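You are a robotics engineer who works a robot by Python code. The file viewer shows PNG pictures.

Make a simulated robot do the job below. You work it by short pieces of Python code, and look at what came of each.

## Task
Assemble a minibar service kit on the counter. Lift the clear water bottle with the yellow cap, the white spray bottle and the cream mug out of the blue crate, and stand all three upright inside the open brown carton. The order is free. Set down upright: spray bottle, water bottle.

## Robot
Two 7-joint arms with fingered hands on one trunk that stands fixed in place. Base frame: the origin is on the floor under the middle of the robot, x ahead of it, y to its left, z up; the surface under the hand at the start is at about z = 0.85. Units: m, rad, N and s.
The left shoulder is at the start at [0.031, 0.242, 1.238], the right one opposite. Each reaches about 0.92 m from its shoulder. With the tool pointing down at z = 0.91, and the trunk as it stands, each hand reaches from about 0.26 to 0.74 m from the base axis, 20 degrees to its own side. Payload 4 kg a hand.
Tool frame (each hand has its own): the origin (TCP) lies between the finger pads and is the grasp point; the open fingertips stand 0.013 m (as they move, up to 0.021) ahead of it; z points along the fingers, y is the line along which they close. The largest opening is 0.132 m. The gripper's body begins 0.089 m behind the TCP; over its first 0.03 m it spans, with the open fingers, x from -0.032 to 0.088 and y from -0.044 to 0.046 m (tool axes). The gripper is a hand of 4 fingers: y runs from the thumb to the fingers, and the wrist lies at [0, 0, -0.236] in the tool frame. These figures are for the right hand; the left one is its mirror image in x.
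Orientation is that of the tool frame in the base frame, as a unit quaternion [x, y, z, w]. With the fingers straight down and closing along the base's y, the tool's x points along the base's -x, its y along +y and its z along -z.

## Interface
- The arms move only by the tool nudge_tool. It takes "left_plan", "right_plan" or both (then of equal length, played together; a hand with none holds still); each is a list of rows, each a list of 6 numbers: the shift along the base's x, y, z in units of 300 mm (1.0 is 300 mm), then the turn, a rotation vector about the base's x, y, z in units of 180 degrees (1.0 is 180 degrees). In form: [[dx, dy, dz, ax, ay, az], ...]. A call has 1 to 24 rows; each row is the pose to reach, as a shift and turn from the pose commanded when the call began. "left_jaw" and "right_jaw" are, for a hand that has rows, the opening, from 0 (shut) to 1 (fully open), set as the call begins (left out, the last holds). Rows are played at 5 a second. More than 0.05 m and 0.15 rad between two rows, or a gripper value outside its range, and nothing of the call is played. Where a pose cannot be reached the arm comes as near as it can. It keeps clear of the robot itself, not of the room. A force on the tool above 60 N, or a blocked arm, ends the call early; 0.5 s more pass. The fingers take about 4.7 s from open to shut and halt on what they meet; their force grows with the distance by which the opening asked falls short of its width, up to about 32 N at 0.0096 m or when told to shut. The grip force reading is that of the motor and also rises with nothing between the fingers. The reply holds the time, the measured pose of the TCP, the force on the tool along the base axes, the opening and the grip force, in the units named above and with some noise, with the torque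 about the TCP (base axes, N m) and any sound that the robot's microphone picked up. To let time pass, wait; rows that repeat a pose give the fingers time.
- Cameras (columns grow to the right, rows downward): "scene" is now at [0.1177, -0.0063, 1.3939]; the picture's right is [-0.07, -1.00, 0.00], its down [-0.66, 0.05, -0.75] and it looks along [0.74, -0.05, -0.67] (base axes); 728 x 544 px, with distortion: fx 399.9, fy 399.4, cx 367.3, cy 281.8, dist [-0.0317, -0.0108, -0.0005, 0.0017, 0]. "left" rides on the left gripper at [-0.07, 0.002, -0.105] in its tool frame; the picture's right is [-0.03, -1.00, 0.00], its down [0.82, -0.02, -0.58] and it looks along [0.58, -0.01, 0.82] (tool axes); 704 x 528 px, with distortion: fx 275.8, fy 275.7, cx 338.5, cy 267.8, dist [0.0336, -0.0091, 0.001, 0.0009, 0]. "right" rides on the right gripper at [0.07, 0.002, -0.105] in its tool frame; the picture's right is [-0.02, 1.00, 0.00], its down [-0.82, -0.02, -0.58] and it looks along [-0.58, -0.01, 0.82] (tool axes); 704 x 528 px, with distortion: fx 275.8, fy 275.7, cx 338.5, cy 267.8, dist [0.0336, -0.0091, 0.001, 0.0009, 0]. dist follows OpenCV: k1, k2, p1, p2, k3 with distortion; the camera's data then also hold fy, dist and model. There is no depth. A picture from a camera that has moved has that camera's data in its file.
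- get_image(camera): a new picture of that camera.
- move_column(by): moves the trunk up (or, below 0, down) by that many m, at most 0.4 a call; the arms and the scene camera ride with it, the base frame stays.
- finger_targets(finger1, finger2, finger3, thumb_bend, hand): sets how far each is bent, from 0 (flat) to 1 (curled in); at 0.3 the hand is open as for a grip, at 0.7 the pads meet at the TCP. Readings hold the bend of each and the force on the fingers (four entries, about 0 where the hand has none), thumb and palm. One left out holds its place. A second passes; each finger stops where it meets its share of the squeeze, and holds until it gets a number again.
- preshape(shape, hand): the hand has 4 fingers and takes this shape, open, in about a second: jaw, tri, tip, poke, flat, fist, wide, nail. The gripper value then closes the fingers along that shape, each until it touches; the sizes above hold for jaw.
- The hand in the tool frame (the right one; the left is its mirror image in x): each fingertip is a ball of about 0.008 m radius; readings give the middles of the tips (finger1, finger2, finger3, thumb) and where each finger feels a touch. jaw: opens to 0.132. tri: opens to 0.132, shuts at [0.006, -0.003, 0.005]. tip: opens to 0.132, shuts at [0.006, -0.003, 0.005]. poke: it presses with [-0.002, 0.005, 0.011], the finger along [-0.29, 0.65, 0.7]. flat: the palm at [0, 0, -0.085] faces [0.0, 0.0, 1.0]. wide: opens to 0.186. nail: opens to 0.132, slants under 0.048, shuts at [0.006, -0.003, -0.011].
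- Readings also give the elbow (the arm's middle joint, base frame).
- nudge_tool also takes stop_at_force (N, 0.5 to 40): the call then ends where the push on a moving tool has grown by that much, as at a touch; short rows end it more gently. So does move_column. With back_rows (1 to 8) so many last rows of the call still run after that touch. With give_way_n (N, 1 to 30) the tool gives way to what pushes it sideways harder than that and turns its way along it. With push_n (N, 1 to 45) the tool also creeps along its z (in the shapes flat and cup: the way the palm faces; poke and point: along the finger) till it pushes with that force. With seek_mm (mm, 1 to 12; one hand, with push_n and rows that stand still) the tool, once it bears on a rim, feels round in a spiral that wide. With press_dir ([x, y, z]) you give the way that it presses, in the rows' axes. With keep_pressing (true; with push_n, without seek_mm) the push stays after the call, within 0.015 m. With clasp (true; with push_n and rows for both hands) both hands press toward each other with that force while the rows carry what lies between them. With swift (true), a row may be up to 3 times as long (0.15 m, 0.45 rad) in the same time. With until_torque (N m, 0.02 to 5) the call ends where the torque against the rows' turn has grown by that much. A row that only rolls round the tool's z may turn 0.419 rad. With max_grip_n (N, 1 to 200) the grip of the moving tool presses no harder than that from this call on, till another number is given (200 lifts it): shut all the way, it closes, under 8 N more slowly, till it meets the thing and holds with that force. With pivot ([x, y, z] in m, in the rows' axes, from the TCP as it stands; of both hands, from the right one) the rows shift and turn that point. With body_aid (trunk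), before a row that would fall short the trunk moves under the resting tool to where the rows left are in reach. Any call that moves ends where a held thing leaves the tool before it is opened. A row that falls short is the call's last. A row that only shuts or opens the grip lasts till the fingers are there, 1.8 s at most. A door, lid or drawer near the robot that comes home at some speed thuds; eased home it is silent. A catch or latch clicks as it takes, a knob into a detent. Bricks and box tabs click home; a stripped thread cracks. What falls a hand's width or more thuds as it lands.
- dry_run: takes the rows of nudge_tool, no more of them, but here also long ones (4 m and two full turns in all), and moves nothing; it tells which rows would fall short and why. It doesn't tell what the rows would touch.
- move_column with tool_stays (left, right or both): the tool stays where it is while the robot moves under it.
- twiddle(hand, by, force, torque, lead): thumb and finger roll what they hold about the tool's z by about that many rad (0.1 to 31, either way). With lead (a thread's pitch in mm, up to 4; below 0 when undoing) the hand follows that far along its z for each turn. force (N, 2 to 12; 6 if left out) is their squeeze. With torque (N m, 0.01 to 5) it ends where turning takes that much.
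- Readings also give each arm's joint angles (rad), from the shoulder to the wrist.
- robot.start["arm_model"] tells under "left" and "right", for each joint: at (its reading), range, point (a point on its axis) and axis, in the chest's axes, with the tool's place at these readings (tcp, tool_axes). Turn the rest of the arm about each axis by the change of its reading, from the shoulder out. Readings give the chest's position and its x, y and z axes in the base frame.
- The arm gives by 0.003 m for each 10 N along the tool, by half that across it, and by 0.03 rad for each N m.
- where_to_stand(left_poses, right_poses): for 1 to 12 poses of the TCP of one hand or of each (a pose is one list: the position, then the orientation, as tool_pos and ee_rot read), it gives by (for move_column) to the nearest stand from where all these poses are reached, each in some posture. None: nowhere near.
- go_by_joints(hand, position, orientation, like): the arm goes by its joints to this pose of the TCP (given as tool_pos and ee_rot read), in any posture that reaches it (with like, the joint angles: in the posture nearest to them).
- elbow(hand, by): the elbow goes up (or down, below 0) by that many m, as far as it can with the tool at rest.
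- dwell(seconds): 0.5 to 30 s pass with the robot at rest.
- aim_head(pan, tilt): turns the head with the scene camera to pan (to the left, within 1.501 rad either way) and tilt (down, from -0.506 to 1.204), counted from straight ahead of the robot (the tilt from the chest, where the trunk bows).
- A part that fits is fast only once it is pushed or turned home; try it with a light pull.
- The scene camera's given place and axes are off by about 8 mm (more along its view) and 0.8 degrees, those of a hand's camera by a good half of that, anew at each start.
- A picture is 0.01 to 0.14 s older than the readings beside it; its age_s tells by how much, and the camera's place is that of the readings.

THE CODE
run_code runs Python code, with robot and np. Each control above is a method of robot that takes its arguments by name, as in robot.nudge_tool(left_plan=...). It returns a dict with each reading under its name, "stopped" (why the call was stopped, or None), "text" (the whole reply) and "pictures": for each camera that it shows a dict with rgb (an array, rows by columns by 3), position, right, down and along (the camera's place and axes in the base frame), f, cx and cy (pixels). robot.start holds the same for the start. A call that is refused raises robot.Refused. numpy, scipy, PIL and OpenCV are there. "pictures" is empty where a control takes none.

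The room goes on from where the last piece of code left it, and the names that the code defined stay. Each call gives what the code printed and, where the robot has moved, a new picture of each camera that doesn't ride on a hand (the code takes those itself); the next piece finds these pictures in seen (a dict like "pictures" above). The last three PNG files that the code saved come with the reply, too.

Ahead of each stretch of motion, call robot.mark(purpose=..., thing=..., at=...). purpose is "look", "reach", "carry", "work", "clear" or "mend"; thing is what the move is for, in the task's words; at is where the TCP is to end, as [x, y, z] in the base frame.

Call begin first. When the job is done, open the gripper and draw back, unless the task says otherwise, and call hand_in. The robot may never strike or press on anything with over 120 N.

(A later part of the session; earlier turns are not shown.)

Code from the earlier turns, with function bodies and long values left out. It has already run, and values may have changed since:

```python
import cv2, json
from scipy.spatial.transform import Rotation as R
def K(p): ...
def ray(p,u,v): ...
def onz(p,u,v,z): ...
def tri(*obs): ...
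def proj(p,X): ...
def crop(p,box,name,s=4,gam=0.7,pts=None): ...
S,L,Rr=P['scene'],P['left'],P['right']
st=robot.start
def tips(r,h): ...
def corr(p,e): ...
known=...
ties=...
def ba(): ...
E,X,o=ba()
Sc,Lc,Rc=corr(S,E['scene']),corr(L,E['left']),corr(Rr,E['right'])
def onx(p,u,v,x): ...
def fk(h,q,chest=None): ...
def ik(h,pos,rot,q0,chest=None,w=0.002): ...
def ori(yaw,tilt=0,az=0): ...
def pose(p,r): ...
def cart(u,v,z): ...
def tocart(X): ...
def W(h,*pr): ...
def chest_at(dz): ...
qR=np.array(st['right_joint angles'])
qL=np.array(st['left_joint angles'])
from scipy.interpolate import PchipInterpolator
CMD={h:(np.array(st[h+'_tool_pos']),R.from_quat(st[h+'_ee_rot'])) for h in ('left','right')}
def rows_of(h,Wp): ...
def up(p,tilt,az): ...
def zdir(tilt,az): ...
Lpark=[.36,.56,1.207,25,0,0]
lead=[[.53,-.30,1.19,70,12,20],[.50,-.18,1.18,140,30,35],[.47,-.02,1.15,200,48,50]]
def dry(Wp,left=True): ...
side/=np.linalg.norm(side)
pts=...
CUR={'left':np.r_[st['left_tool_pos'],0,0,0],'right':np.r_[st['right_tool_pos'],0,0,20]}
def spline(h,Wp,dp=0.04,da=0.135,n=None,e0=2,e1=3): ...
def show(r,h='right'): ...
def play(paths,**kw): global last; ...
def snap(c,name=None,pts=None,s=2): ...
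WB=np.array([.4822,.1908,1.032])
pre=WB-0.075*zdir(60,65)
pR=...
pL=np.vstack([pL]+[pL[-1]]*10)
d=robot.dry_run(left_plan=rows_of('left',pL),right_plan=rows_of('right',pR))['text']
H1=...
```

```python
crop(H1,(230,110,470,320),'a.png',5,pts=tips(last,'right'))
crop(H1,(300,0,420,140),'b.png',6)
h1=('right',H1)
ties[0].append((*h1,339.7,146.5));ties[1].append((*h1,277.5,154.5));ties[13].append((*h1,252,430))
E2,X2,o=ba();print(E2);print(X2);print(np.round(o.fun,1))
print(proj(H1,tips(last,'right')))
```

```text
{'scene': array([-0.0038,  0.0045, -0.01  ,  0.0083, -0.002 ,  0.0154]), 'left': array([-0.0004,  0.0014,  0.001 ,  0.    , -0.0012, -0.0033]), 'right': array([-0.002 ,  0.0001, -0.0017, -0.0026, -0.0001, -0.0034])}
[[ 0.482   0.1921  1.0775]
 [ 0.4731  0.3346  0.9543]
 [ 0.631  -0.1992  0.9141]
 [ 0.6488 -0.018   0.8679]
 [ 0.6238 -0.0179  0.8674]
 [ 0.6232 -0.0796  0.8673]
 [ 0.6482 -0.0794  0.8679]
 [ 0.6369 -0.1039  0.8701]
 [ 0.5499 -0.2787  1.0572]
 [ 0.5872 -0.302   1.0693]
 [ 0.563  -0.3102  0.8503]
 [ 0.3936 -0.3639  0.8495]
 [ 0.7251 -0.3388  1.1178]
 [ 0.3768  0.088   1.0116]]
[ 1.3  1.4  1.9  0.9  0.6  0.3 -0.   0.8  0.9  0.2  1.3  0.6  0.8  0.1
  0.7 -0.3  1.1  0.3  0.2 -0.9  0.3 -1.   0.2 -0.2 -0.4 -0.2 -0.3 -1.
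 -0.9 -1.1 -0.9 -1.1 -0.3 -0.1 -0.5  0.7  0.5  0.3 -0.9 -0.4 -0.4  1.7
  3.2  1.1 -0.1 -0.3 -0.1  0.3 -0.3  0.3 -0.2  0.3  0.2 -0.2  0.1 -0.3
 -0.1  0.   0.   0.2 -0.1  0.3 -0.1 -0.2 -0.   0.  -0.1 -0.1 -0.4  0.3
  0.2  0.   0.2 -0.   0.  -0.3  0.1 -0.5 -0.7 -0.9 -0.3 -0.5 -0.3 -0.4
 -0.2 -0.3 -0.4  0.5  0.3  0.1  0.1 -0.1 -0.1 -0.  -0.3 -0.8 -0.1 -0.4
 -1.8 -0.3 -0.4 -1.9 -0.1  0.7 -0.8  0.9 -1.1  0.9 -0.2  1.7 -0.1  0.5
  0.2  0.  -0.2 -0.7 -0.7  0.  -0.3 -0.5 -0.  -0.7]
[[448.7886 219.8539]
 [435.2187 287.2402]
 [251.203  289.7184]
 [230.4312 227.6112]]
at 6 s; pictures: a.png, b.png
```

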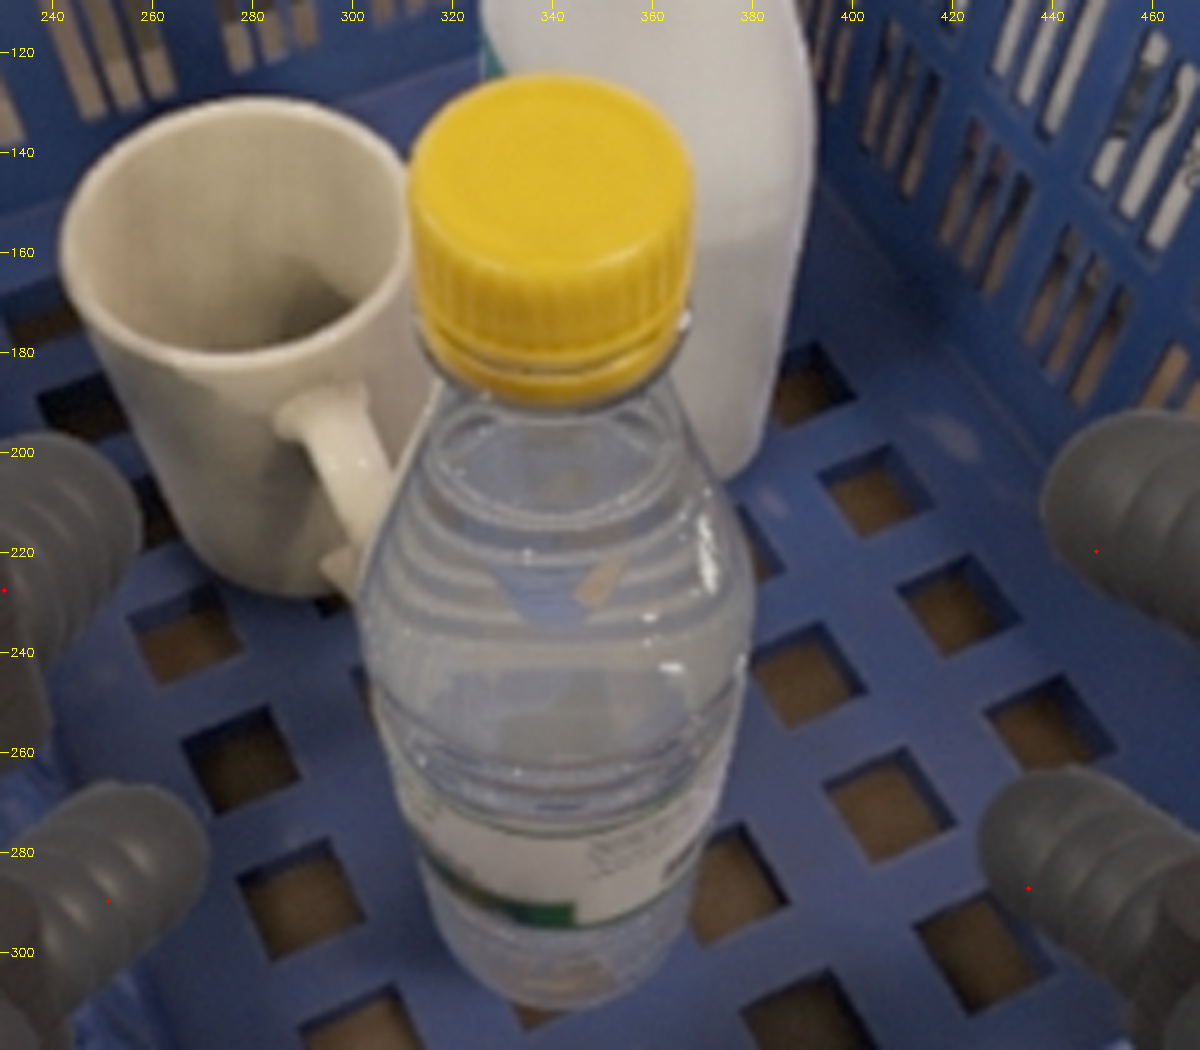

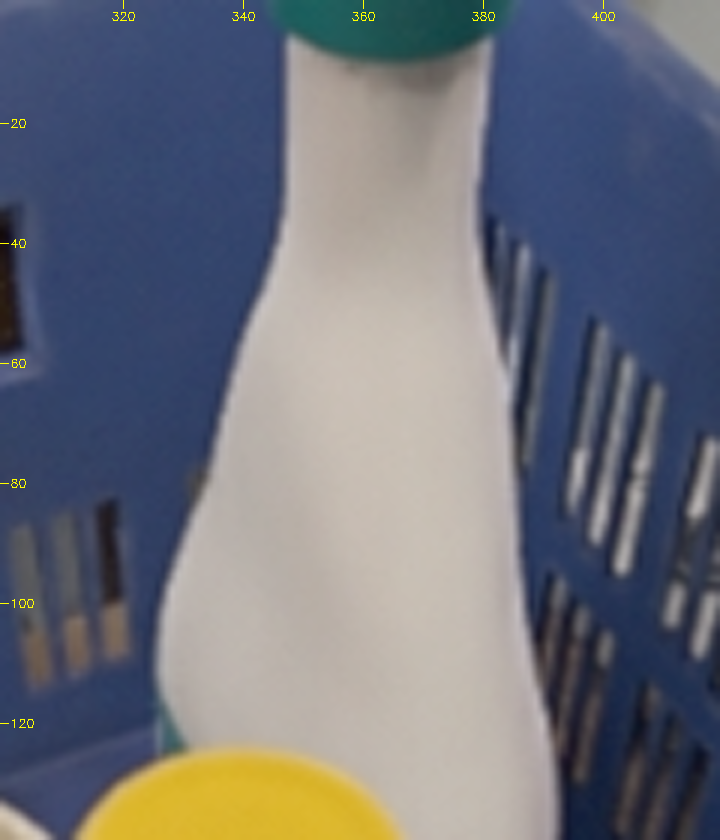

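```python
rr=robot.get_image(camera='right');H1raw=rr['pictures']['right'];print([k for k in rr])
def intool(p,r,h='right'):
    Rt=R.from_quat(r[h+'_ee_rot']).inv()
    return Rt.apply(np.array(p['position'])-r[h+'_tool_pos']),Rt.apply(p['right']),Rt.apply(p['down']),Rt.apply(p['along'])
print(intool(Rr,st));print(intool(H1raw,last));print(intool(L,st,'left'))
if 'right_tool_pos' in rr: print(intool(H1raw,rr),rr['right_tool_pos'])
h1=('right',H1raw)
ties[0][-1]=(*h1,339.7,144.5);ties[1][-1]=(*h1,278.5,155.5);ties[13].pop()
known.append(('right',H1raw,tips(last,'right'),[(456,211),(440,279),(256,281),(239,215)],3))
E2,X2,o=ba();print(E2);print(X2);print(np.round(o.fun,1))
```

```text
['stopped', 'text', 'taken', 'pictures']
(array([ 0.0666,  0.0009, -0.1043]), array([-0.0244,  0.9998, -0.0011]), array([-0.8152, -0.0204, -0.5788]), array([-0.5787, -0.0133,  0.8154]))
(array([ 0.0694,  0.0038, -0.1025]), array([-0.0255,  0.9997,  0.0002]), array([-0.8165, -0.0207, -0.577 ]), array([-0.5767, -0.015 ,  0.8167]))
(array([-0.0684,  0.0018, -0.1054]), array([-0.0274, -0.9996, -0.0003]), array([ 0.818 , -0.0222, -0.5748]), array([ 0.5745, -0.0161,  0.8184]))
{'scene': array([-0.0032,  0.0036, -0.0099,  0.0055, -0.0009,  0.0133]), 'left': array([ 0.0002,  0.0008,  0.0015, -0.0016,  0.0008, -0.0033]), 'right': array([-0.005 ,  0.0014, -0.0008,  0.0018,  0.0013, -0.0035])}
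[[ 0.4818  0.1909  1.0763]
 [ 0.4731  0.3337  0.9516]
 [ 0.6311 -0.2012  0.9129]
 [ 0.6486 -0.0195  0.8665]
 [ 0.6235 -0.0194  0.8661]
 [ 0.623  -0.0812  0.8661]
 [ 0.648  -0.0811  0.8666]
 [ 0.6367 -0.1056  0.8688]
 [ 0.5508 -0.2808  1.0558]
 [ 0.5884 -0.3042  1.0679]
 [ 0.5629 -0.3122  0.8496]
 [ 0.3933 -0.3661  0.8492]
 [ 0.7274 -0.3412  1.1158]
 [ 0.375   0.0854  1.0124]]
[ 0.5  0.6  1.1  0.2 -0.1 -0.2 -0.7  0.2  0.4  0.2  0.9  0.6  0.4  0.4
  0.2 -0.   0.3  0.4 -0.4 -0.7  0.  -0.9 -0.1 -0.1  1.6 -0.8  1.4 -1.3
  0.2 -1.5  0.5 -1.7 -0.8  1.  -0.4  1.3 -0.8  1.3 -1.9  2.1  0.  -0.1
 -0.3  0.2  0.1  0.1 -0.4 -0.1 -0.2  0.5  0.6  0.4  0.1 -0.3 -0.2  0.2
 -0.1  0.3 -0.1  0.2  0.2 -0.2  0.1 -0.3 -0.1 -0.1 -0.1  0.2 -0.1  0.2
 -0.  -0.3 -0.1  0.  -0.1 -0.1 -0.3  0.2  0.2  0.   0.3 -0.1 -0.  -0.3
  0.2 -0.4 -0.5 -0.6 -0.3 -0.3 -0.1 -0.2 -0.1 -0.1 -0.3  0.4  0.3  0.
  0.2 -0.2 -0.2 -0.  -0.2 -0.4 -0.1 -0.2 -0.6  0.1  0.8 -0.1 -0.6  0.7
 -1.1  0.6 -0.1  1.5  0.1  0.3  0.3 -0.3  0.2 -0.7 -1.8  0.5 -0.2  0.4
  0.3 -0.7]
at 6 s; pictures: none, as the robot has not moved
```

```python
E=E2
WB=np.array([.4818,.191,1.031])-0.006*zdir(63,65)
p=spline('right',[up(WB,63,65)],dp=.03)
robot.mark(purpose='reach',thing='water bottle',at=[float(a) for a in WB])
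r=play({'right':p},right_jaw=0.48);show(r)
H2=snap('right');S2=snap('scene')
axis=[[.4818,.191,z] for z in (1.076,1.056,1.047,1.015)]
crop(H2,(200,20,490,330),'a.png',3,pts=np.vstack([tips(r,'right'),axis]))
crop(S2,(130,240,290,380),'b.png',6,pts=np.vstack([tips(r,'right'),axis]))
print(tips(r,'right'))
```

```text
right err [0.0001 0.0002 0.0023] [-0.0063 -0.0036 -0.003 ]
t 7.4 stopped None
  tool_pos [0.4796, 0.1864, 1.036]
  ee_rot [0.72, 0.459, 0.441, -0.277]
  contact_force [-0.7, -0.5, 0.3]
  moment [-0.03, 0.0, -0.02]
  finger_gap 0.063
  gripper_force 0.1
  finger forces [0.0, 0.0, 0.0, 0.1, 0.0, 0.0]
  fingertips [[0.0178, 0.0389, 0.005], [-0.0189, 0.0395, 0.0053], [-0.0171, -0.039, 0.005], [0.0173, -0.0386, 0.0053]]
  joint angles [1.332, 0.337, -1.541, 1.92, -2.512, 0.663, -0.803]
  elbow [0.359, -0.3332, 1.1451]
{"right joints allow a turn about the tool's z of": [3.316, -2.793]}
 chest [0.012, -0.0004, 1.2378]
[[0.5201 0.1813 1.0498]
 [0.5138 0.166  1.017 ]
 [0.443  0.1999 1.0183]
 [0.45   0.2143 1.0487]]
at 7 s; pictures: scene, a.png, b.png
```

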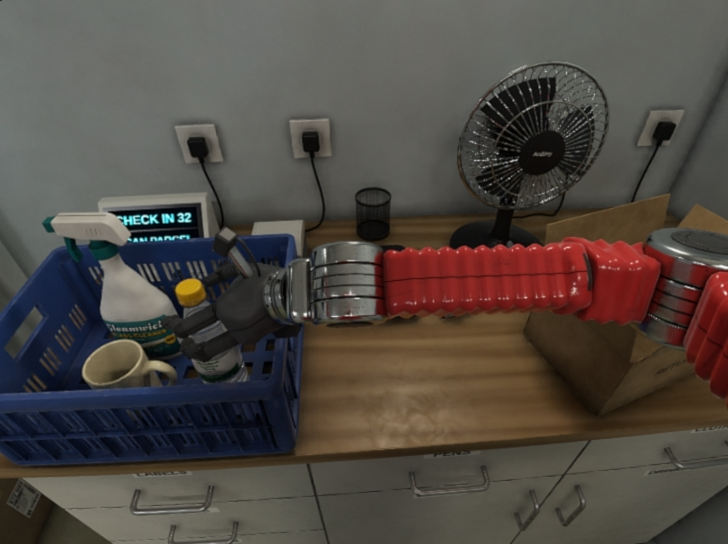

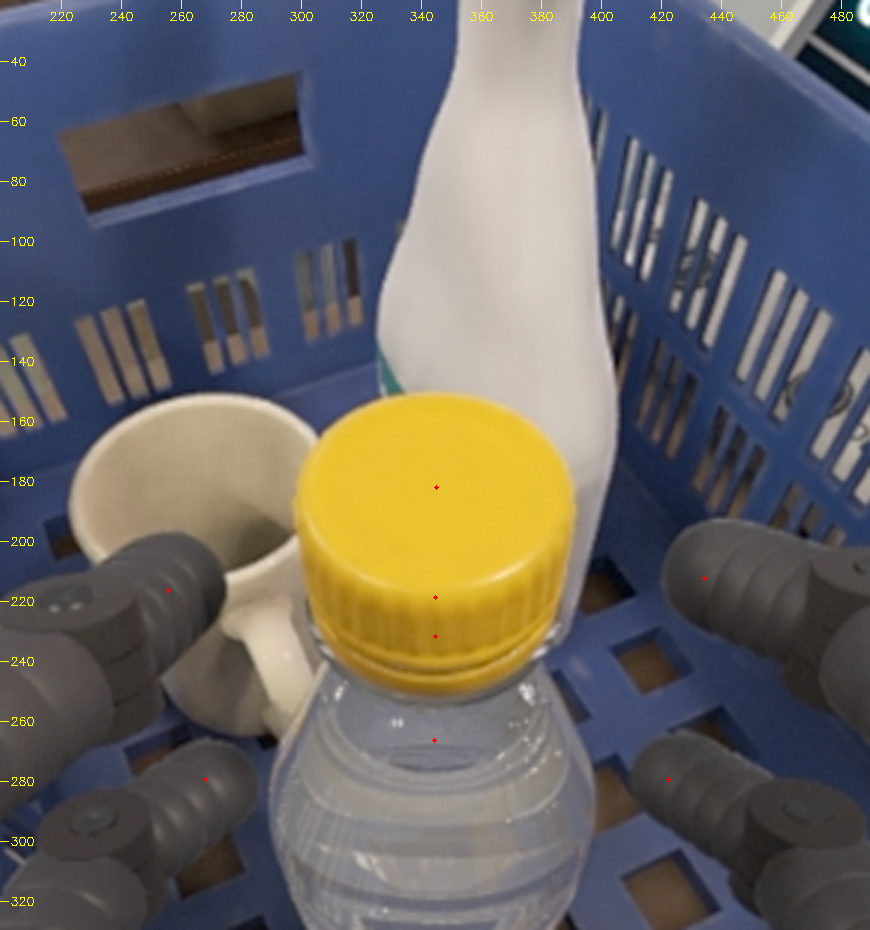

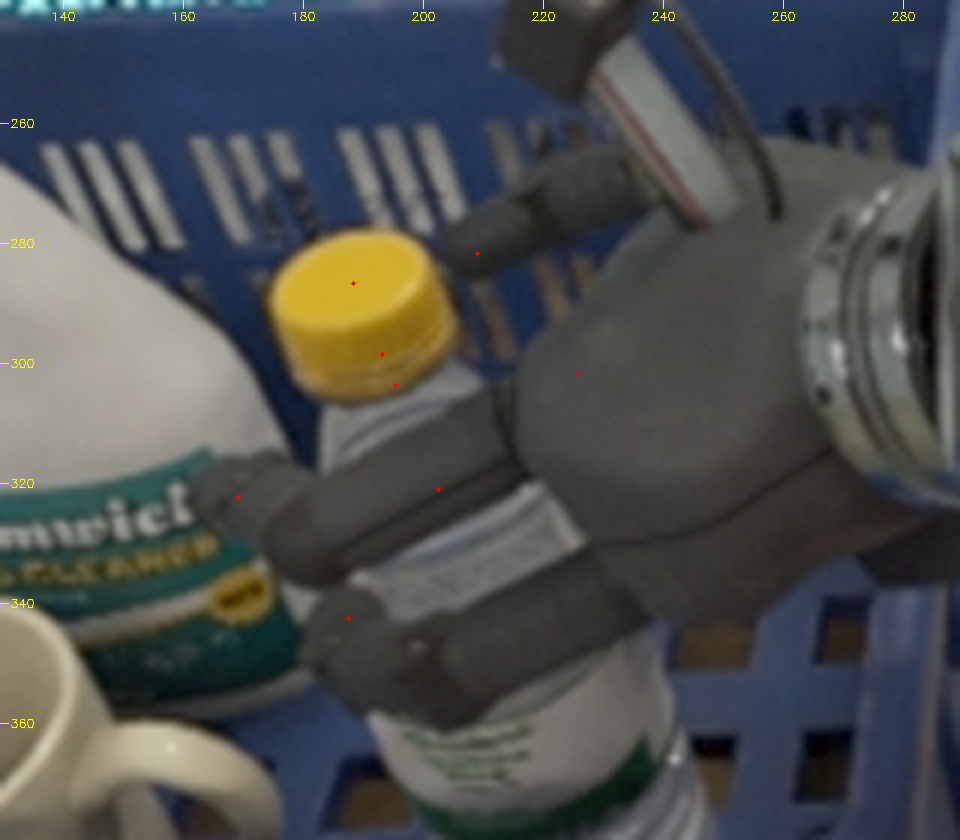

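```python
w=CUR['right'].copy();w[2]-=0.003
r=play({'right':[w]*10},right_jaw=0.0,max_grip_n=25);show(r)
H2=snap('right');S2=snap('scene')
crop(H2,(200,20,490,330),'a.png',3,pts=np.vstack([tips(r,'right'),axis]))
crop(S2,(130,240,290,400),'b.png',5,pts=np.vstack([tips(r,'right'),axis]))
print(tips(r,'right'))
```

```text
right err [ 0.0007 -0.0003  0.0011] [-0.0102 -0.0008 -0.0037]
t 9.9 stopped None
  tool_pos [0.4802, 0.1859, 1.0318]
  ee_rot [0.721, 0.459, 0.439, -0.276]
  contact_force [-0.8, -0.4, 1.5]
  moment [-0.13, 0.03, -0.01]
  finger_gap 0.03
  gripper_force 18.3
  finger forces [12.4, 15.4, 14.9, 0.0, 13.5, 0.0]
  fingertips [[0.0172, 0.0151, 0.0036], [-0.0185, 0.0279, 0.0043], [-0.0183, -0.0308, 0.0038], [0.0194, -0.0182, 0.0035]]
  joint angles [1.326, 0.339, -1.543, 1.918, -2.515, 0.661, -0.806]
  elbow [0.3612, -0.3295, 1.1434]
{'left_mean force': [0.03, -0.04, 0.07], 'right_mean force': [-0.5, -0.1, 0.48], 'right_touch': [[0.0155, 0.0111, 0.0019], [-0.0191, 0.0232, 0.0059], [-0.0189, -0.0257, 0.007], [0.0153, -0.0138, 0.003]], "right joints allow a turn about the tool's z of": [3.316, -2.793]}
 chest [0.0118, -0.0004, 1.2378]
[[0.4985 0.1896 1.0455]
 [0.5035 0.1697 1.0135]
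 [0.4503 0.1944 1.0137]
 [0.4688 0.2046 1.0473]]
at 10 s; pictures: scene, a.png, b.png
```

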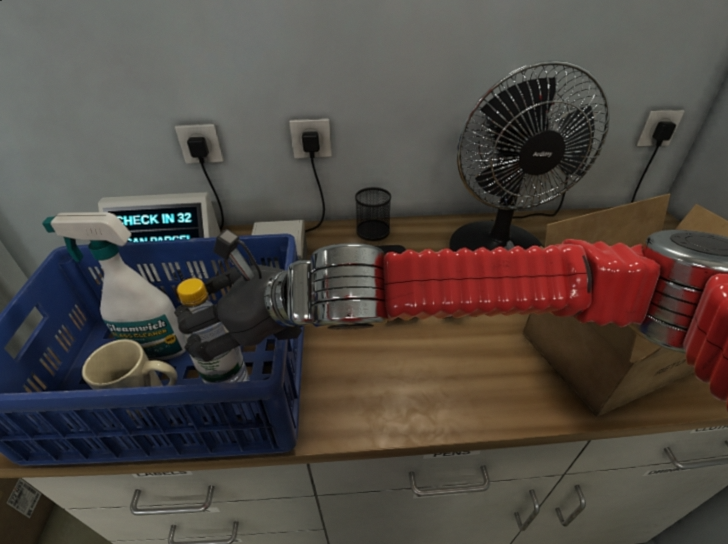

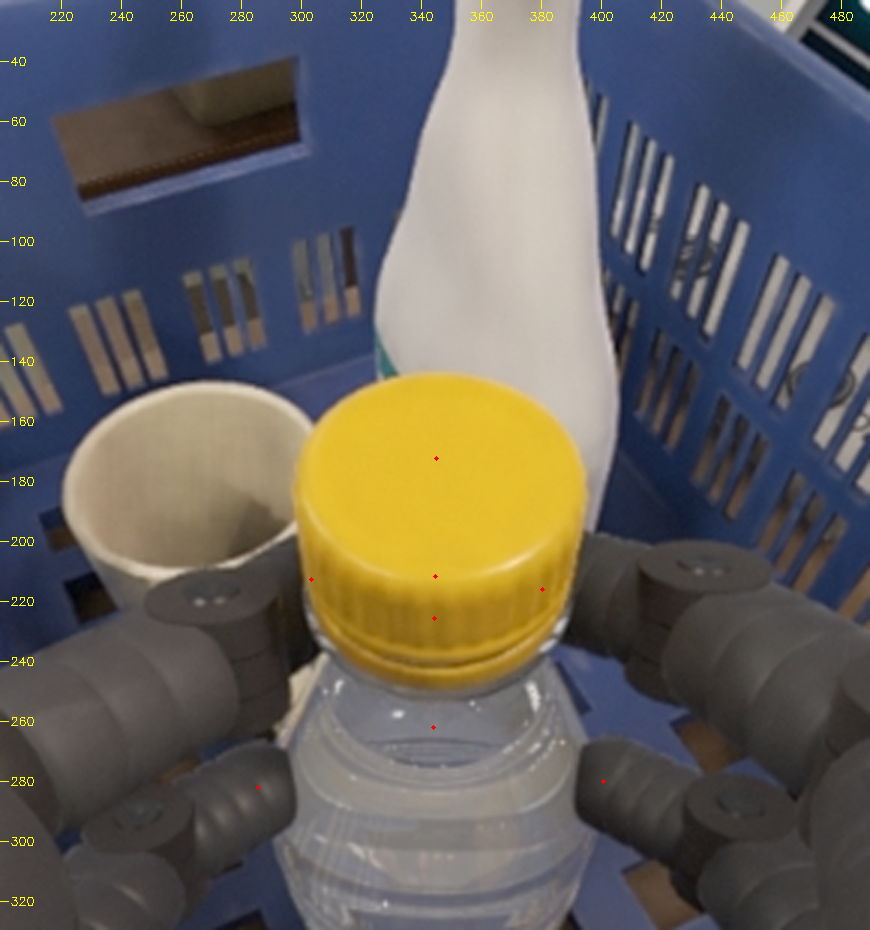

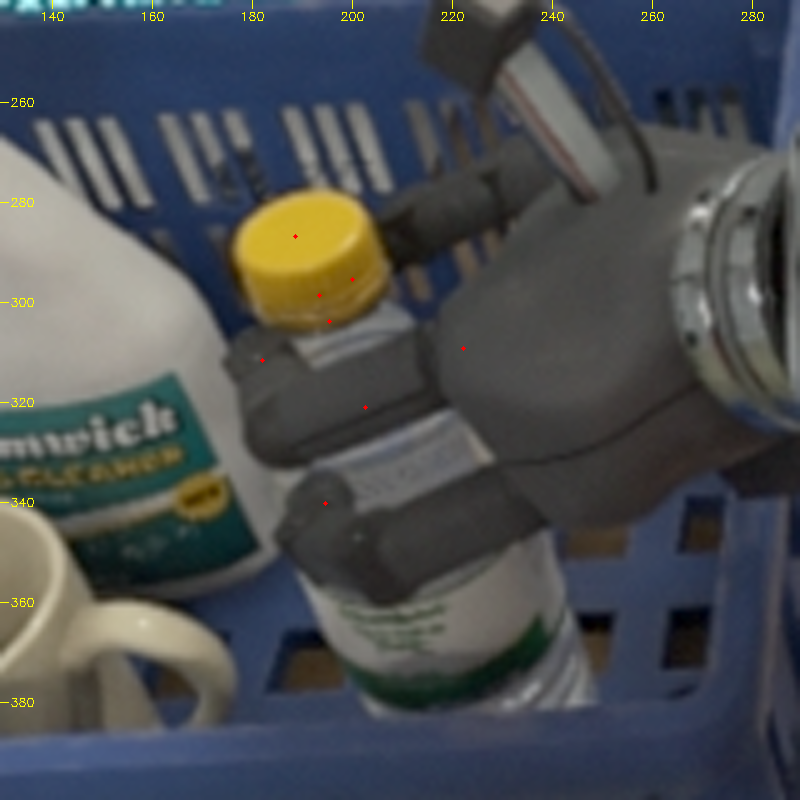

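```python
WD=cart(.2,.122,1.03)
robot.mark(purpose='carry',thing='water bottle',at=[float(a) for a in WD])
w=CUR['right'].copy();w[2]+=0.06
r=play({'right':spline('right',[w],dp=.025,e0=2,e1=1)});show(r)
H3=snap('right');S3=snap('scene')
axis3=[[.4818,.191,z+.06] for z in (1.076,1.056,1.0,.95,.9,.855)]
crop(H3,(200,20,490,360),'a.png',3,pts=axis3)
crop(S3,(130,170,420,400),'b.png',4,pts=axis3)
```

```text
right err [-0.0017  0.0007  0.0014] [-0.0082  0.0025 -0.0014]
t 11.3 stopped None
  tool_pos [0.4778, 0.1869, 1.0921]
  ee_rot [0.721, 0.459, 0.438, -0.278]
  contact_force [0.7, 0.1, -5.2]
  moment [-0.16, 0.01, 0.02]
  finger_gap 0.0231
  gripper_force 25.3
  finger forces [0.0, 18.8, 19.3, 0.0, 1.5, 0.1]
  fingertips [[0.0176, 0.0028, -0.0002], [-0.0181, 0.0236, 0.0042], [-0.0178, -0.027, 0.0044], [0.0189, -0.0086, 0.0009]]
  joint angles [1.436, 0.339, -1.492, 1.955, -2.377, 0.719, -0.815]
  elbow [0.3721, -0.3299, 1.1817]
{'right_touch': [None, [-0.018, 0.0191, 0.0061], [-0.0192, -0.0227, 0.0058], [0.0177, -0.015, -0.0197]], "right joints allow a turn about the tool's z of": [3.491, -3.142]}
 chest [0.0124, -0.0001, 1.2378]
at 11 s; pictures: scene, a.png, b.png
```

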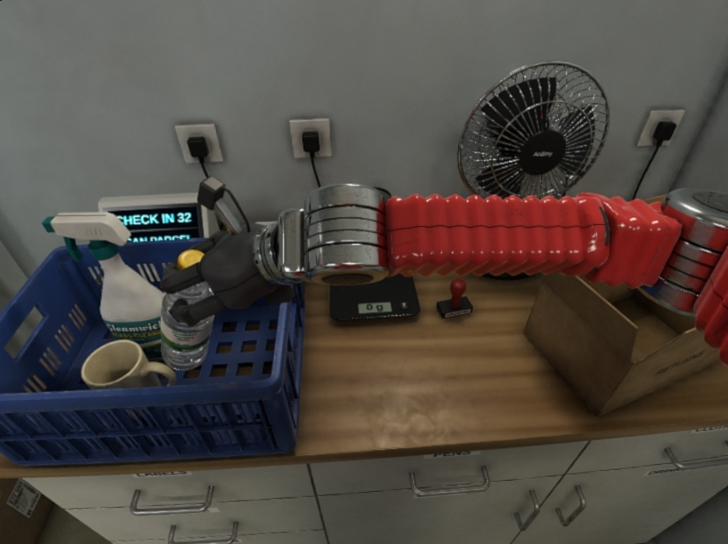

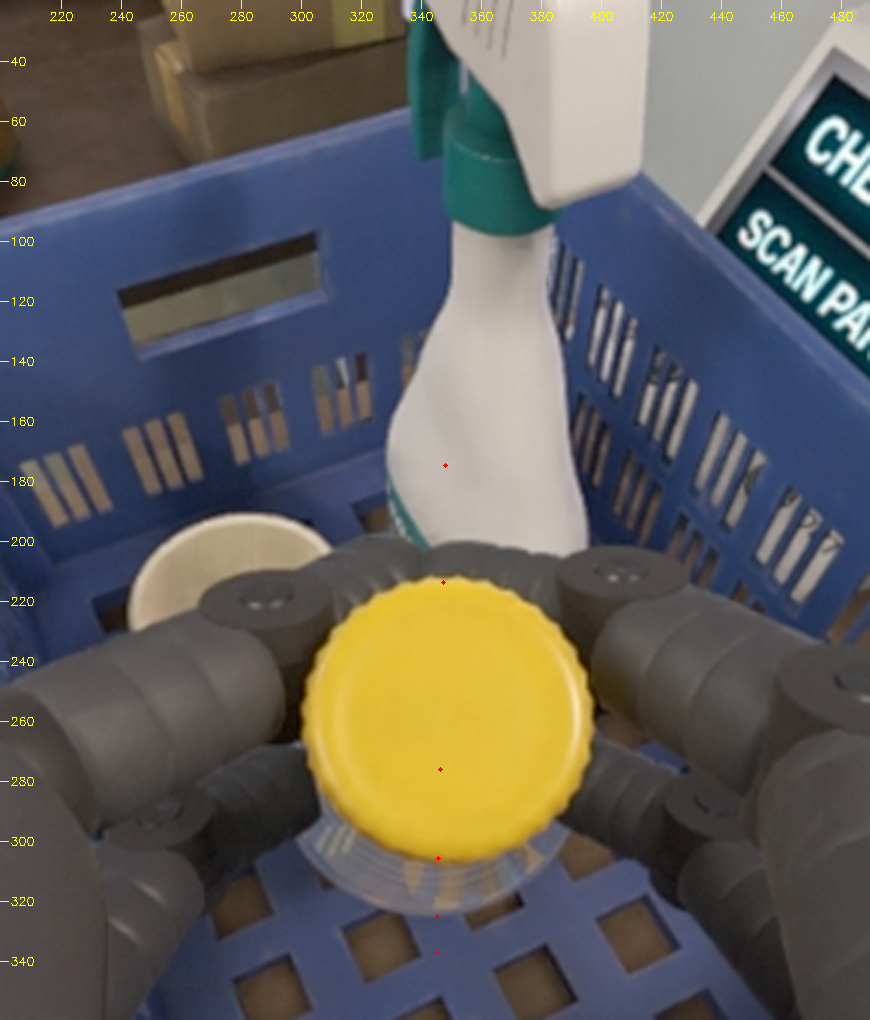

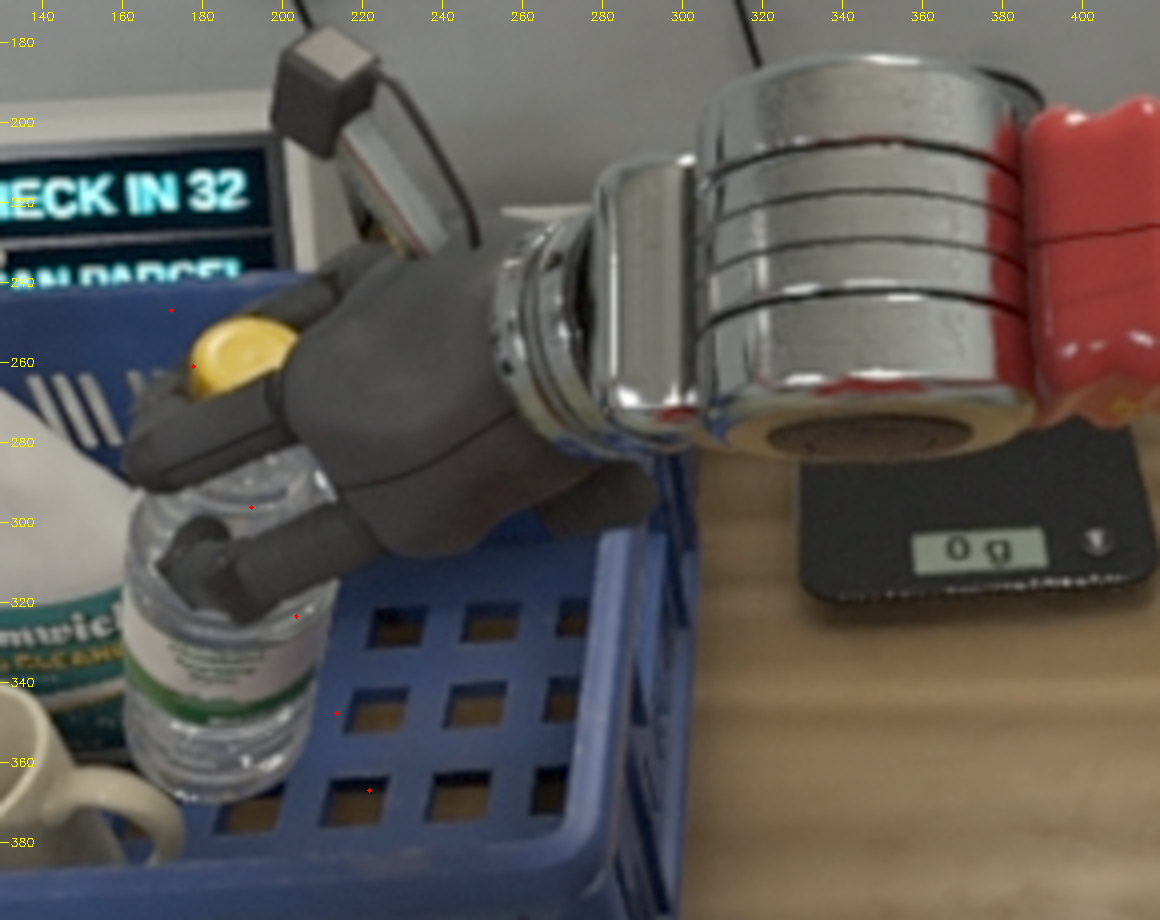

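```python
def onplane(p,u,v,X0,n):
    o,d=ray(p,u,v); return o+d*((X0-o)@n)/(d@n)
def T2W(r,x): return np.array(r['right_tool_pos'])+R.from_quat(r['right_ee_rot']).apply(x)
def W2T(r,X): return R.from_quat(r['right_ee_rot']).inv().apply(np.array(X)-np.array(r['right_tool_pos']))
r3=last
n=R.from_quat(r3['right_ee_rot']).apply([0,1,0]);X0=T2W(r3,[0,-.002,0])
top=tri((S3,191,257.5),(H3,348.5,259))[0];bot=onplane(S3,183,352,X0,n)
a=top-bot;print(top,bot,np.linalg.norm(a),np.degrees(np.arccos(a[2]/np.linalg.norm(a))),W2T(r3,top))
print('fin',[W2T(r3,onplane(S3,u,v,X0,n)) for u,v in [(268,303),(293,298),(292,289)]])
piv=np.array([-.018,0,.005]);pw=CUR['right'][:3]+ori(*CUR['right'][3:]).apply(piv)
Wp=[up(pw+[0,0,dz]-ori(245,t,65).apply(piv),t,65) for t,dz in [(51,-.01),(40,-.03)]]
robot.mark(purpose='mend',thing='water bottle',at=[float(a) for a in Wp[-1][:3]-[0,0,.018]])
r=play({'right':spline('right',Wp,da=.09,e0=1,e1=2)});show(r)
H4=snap('right');S4=snap('scene')
crop(H4,(200,120,490,400),'a.png',3)
c=T2W(r,W2T(r3,top));print(c)
crop(S4,(130,210,330,410),'b.png',5,pts=[c-[0,0,z] for z in (0,.05,.1,.15,.2,.221)])
```

```text
[0.4698 0.1679 1.1285] [0.5059 0.2512 0.9262] 0.22176400239113456 24.176623157197724 [ 0.0228  0.0009 -0.0351]
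fin [array([-0.052 , -0.002 , -0.0998]), array([-0.051 , -0.002 , -0.1386]), array([-0.0398, -0.002 , -0.1453])]
right err [ 0.0006 -0.0016  0.0003] [0.     0.0006 0.001 ]
t 13.0 stopped None
  tool_pos [0.483, 0.1908, 1.0581]
  ee_rot [0.792, 0.505, 0.288, -0.184]
  contact_force [-0.2, -0.2, -5.7]
  moment [0.0, -0.01, 0.01]
  finger_gap 0.0227
  gripper_force 25.4
  finger forces [0.0, 18.3, 19.1, 0.1, 0.6, 0.0]
  fingertips [[0.0174, 0.0011, -0.001], [-0.0185, 0.0231, 0.0037], [-0.0178, -0.027, 0.0044], [0.0178, -0.0091, 0.002]]
  joint angles [1.646, 0.169, -1.593, 1.731, -1.88, 0.925, -1.026]
  elbow [0.383, -0.2687, 1.2476]
{'right_touch': [None, [-0.0187, 0.0188, 0.0061], [-0.0191, -0.0233, 0.0058], [0.018, -0.0146, -0.0217]], "right joints allow a turn about the tool's z of": [4.538, -2.094]}
 chest [0.0117, -0.0003, 1.2363]
[0.4817 0.1858 1.0996]
at 13 s; pictures: scene, a.png, b.png
```

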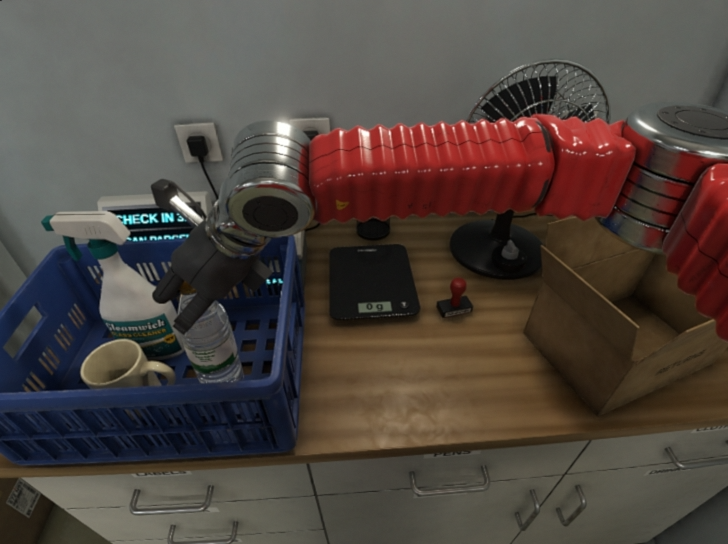

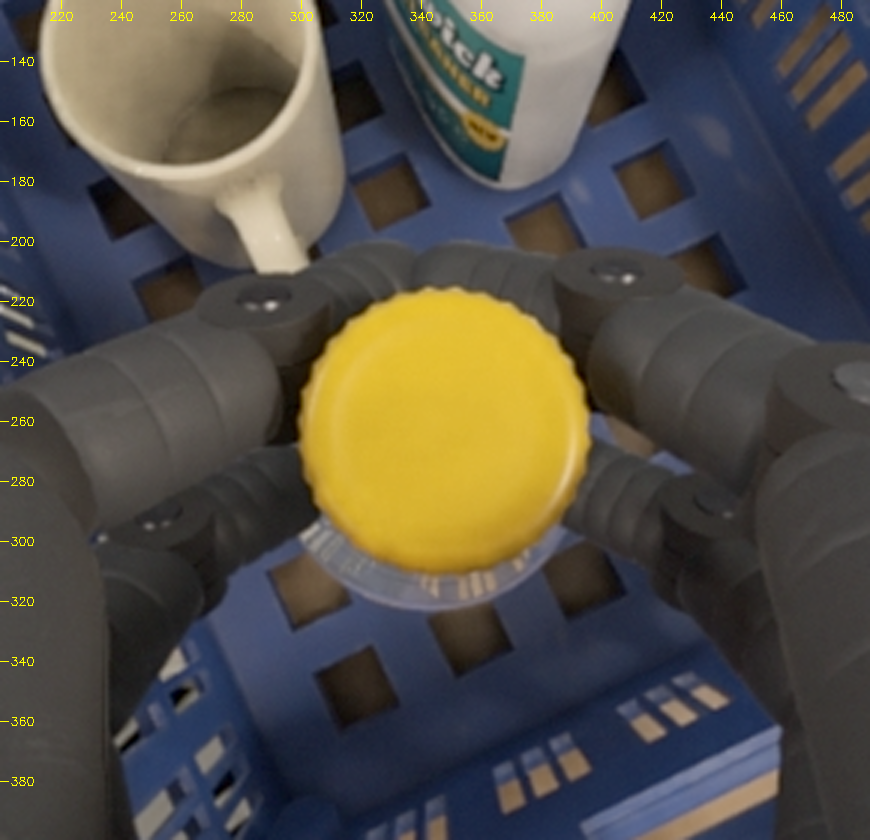

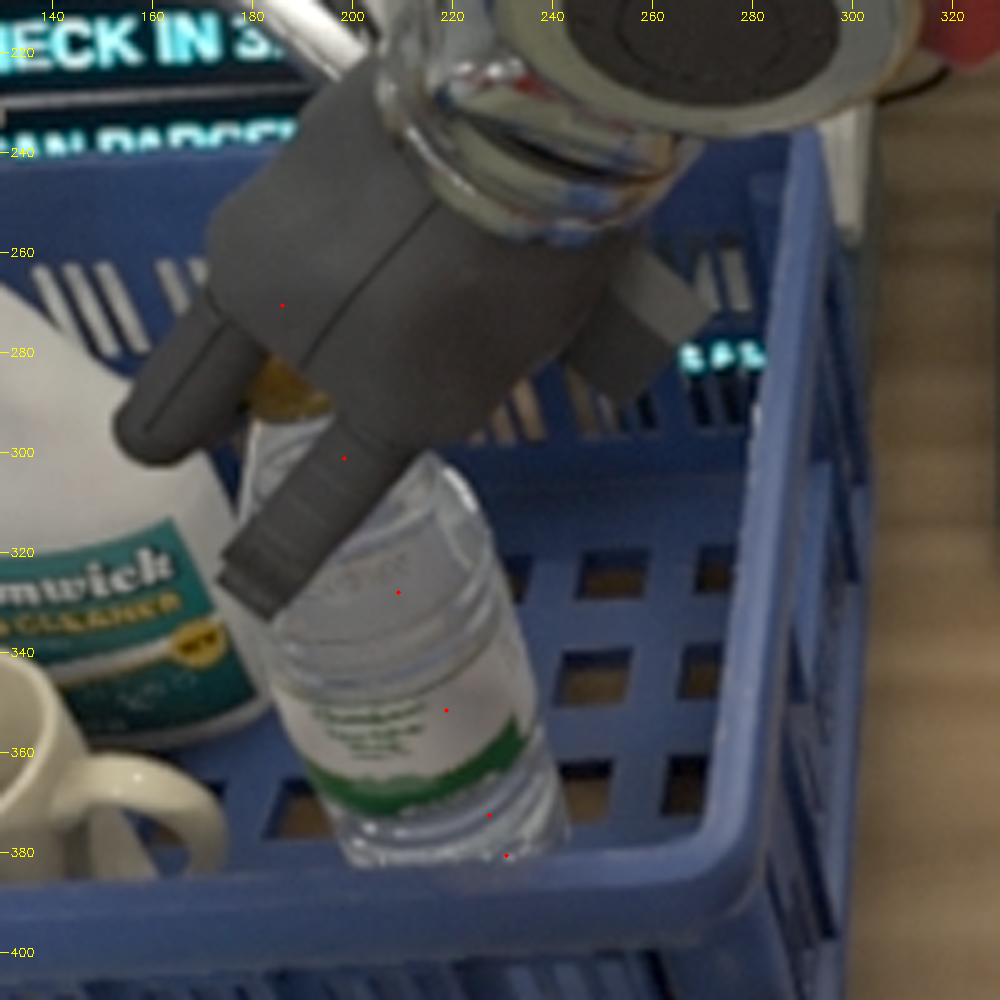

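```python
pw=CUR['right'][:3]+ori(*CUR['right'][3:]).apply(piv)
Wp=[up(pw+[0,0,dz]-ori(245,t,65).apply(piv),t,65) for t,dz in [(38,-.005),(36,-.01),(36,-.015),(36,-.019),(36,-.022),(36,-.025),(36,-.028),(36,-.031)]]
r=play({'right':Wp},stop_at_force=4.5);show(r)
H4=snap('right');S4=snap('scene')
c=T2W(r,W2T(r3,top));print(c)
crop(H4,(200,120,490,400),'a.png',3)
crop(S4,(130,210,330,410),'b.png',5,pts=[c-[0,0,z] for z in (0,.05,.1,.15,.2,.221)])
```

```text
right err [0. 0. 0.] [-0.0027 -0.0019 -0.0037]
t 14.8 stopped stopped in row 7 (right hand): the force on the tool changed by as much as was asked; the commanded pose now lies on the row's line, as far along as the tool got
  tool_pos [0.4844, 0.1932, 1.0392]
  ee_rot [0.803, 0.51, 0.261, -0.164]
  contact_force [0.3, -0.9, -3.7]
  moment [-0.01, -0.04, 0.02]
  finger_gap 0.0236
  gripper_force 25.2
  finger forces [0.0, 17.8, 17.8, 0.0, 0.9, 0.0]
  fingertips [[0.0178, 0.002, -0.001], [-0.0186, 0.0242, 0.0033], [-0.0178, -0.027, 0.0044], [0.0181, -0.0072, 0.0006]]
  joint angles [1.641, 0.133, -1.614, 1.681, -1.838, 0.962, -1.061]
  elbow [0.3831, -0.2587, 1.2445]
{'right_touch': [None, [-0.018, 0.0191, 0.006], [-0.0195, -0.0226, 0.0064], [0.0179, -0.0137, -0.0207]], "right joints allow a turn about the tool's z of": [4.538, -1.92], 'stopped in row 7 (right hand)': "the force on the tool changed by as much as was asked; the commanded pose now lies on the row's line, as far along as the tool got"}
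 chest [0.0113, -0.0003, 1.2363]
[0.4842 0.191  1.081 ]
at 15 s; pictures: scene, a.png, b.png
```

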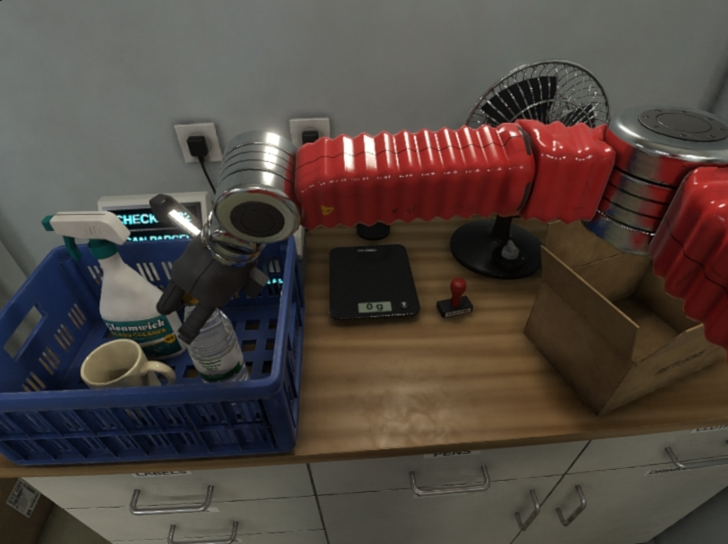

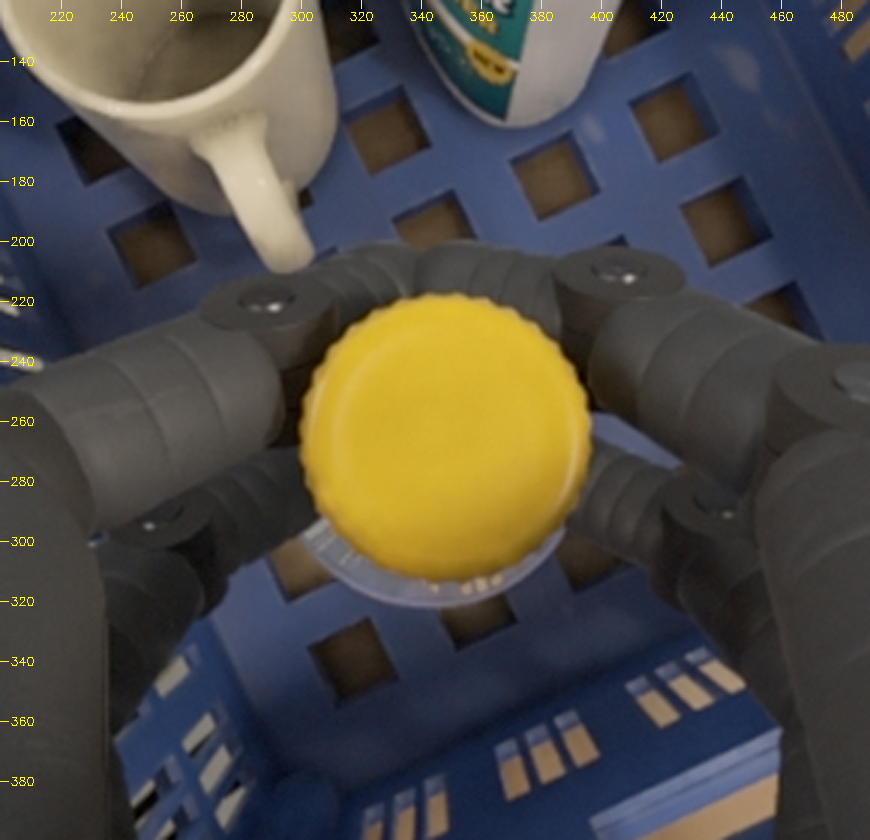

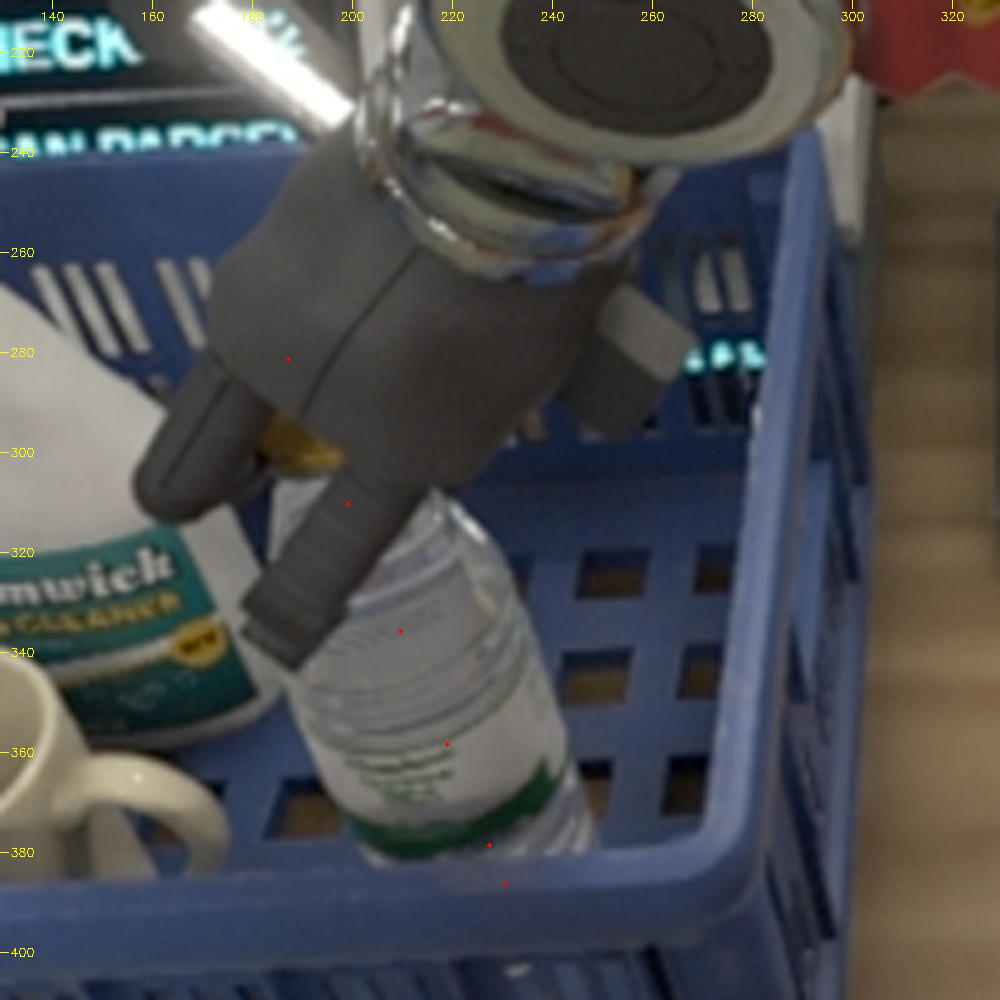

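```python
w=CUR['right'].copy();w[2]-=0.001
r=play({'right':[w]*5},right_jaw=0.55);show(r)
H5=snap('right');S5=snap('scene')
crop(H5,(200,120,490,400),'a.png',3)
def capfit(p):
    hsv=cv2.cvtColor(p['rgb'],cv2.COLOR_RGB2HSV);m=((hsv[...,0]>18)&(hsv[...,0]<32)&(hsv[...,1]>140)&(hsv[...,2]>70)).astype(np.uint8)
    cs,_=cv2.findContours(m,cv2.RETR_EXTERNAL,cv2.CHAIN_APPROX_NONE);return cv2.fitEllipse(max(cs,key=len))
e=capfit(H5);print(e,onz(H5,*e[0],1.075))
for t2 in (0,10,20):
  print(t2,dry([up([.483,.19,1.05],0,65),up([.483,.18,1.22],t2/2,65),up([.5,0,1.28],t2,50),up([.52,-.25,1.295],t2,35),up(cart(.205,.125,1.295),t2,17),up(cart(.205,.125,1.05),0,17)],left=False))
```

```text
right err [-0.0003 -0.0005 -0.0004] [-0.0027 -0.0019 -0.0037]
t 17.4 stopped None
  tool_pos [0.4841, 0.1927, 1.0378]
  ee_rot [0.803, 0.51, 0.261, -0.164]
  contact_force [-0.3, 0.1, 0.0]
  moment [0.01, 0.04, -0.04]
  finger_gap 0.0727
  gripper_force 0.0
  finger forces [0.0, 0.0, 0.0, 0.1, 0.1, 0.0]
  fingertips [[0.0178, 0.0442, 0.0047], [-0.018, 0.0447, 0.0044], [-0.0184, -0.0449, 0.0043], [0.0184, -0.0446, 0.0051]]
  joint angles [1.639, 0.133, -1.614, 1.679, -1.84, 0.96, -1.061]
  elbow [0.3839, -0.2594, 1.2455]
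{'left_mean force': [0.24, 0.12, 0.51], 'right_mean force': [0.28, -0.17, -0.22], "right joints allow a turn about the tool's z of": [4.538, -1.92]}
 chest [0.0112, -0.0003, 1.2363]
((338.59912109375, 270.00042724609375), (93.3929672241211, 94.36654663085938), 85.88941192626953) [0.4785 0.1887 1.075 ]
0 right hand would fall short: row 2 (row 2: the arm would meet the robot's body; short by 0.02 m and 0.0 rad; another posture of the arm reaches the last pose; with body_aid the robot looks for a place from which the rows are in reach)
right fingertips at the last pose, as now bent (base frame): [[0.604, -0.562, 1.045], [0.57, -0.573, 1.045], [0.544, -0.487, 1.044], [0.578, -0.478, 1.044]]
10 every row is in reach
right fingertips at the last pose, as now bent (base frame): [[0.604, -0.562, 1.045], [0.57, -0.573, 1.045], [0.544, -0.487, 1.044], [0.578, -0.478, 1.044]]
20 every row is in reach
right fingertips at the last pose, as now bent (base frame): [[0.604, -0.562, 1.045], [0.57, -0.573, 1.045], [0.544, -0.487, 1.044], [0.578, -0.478, 1.044]]
at 17 s; pictures: scene, a.png
```

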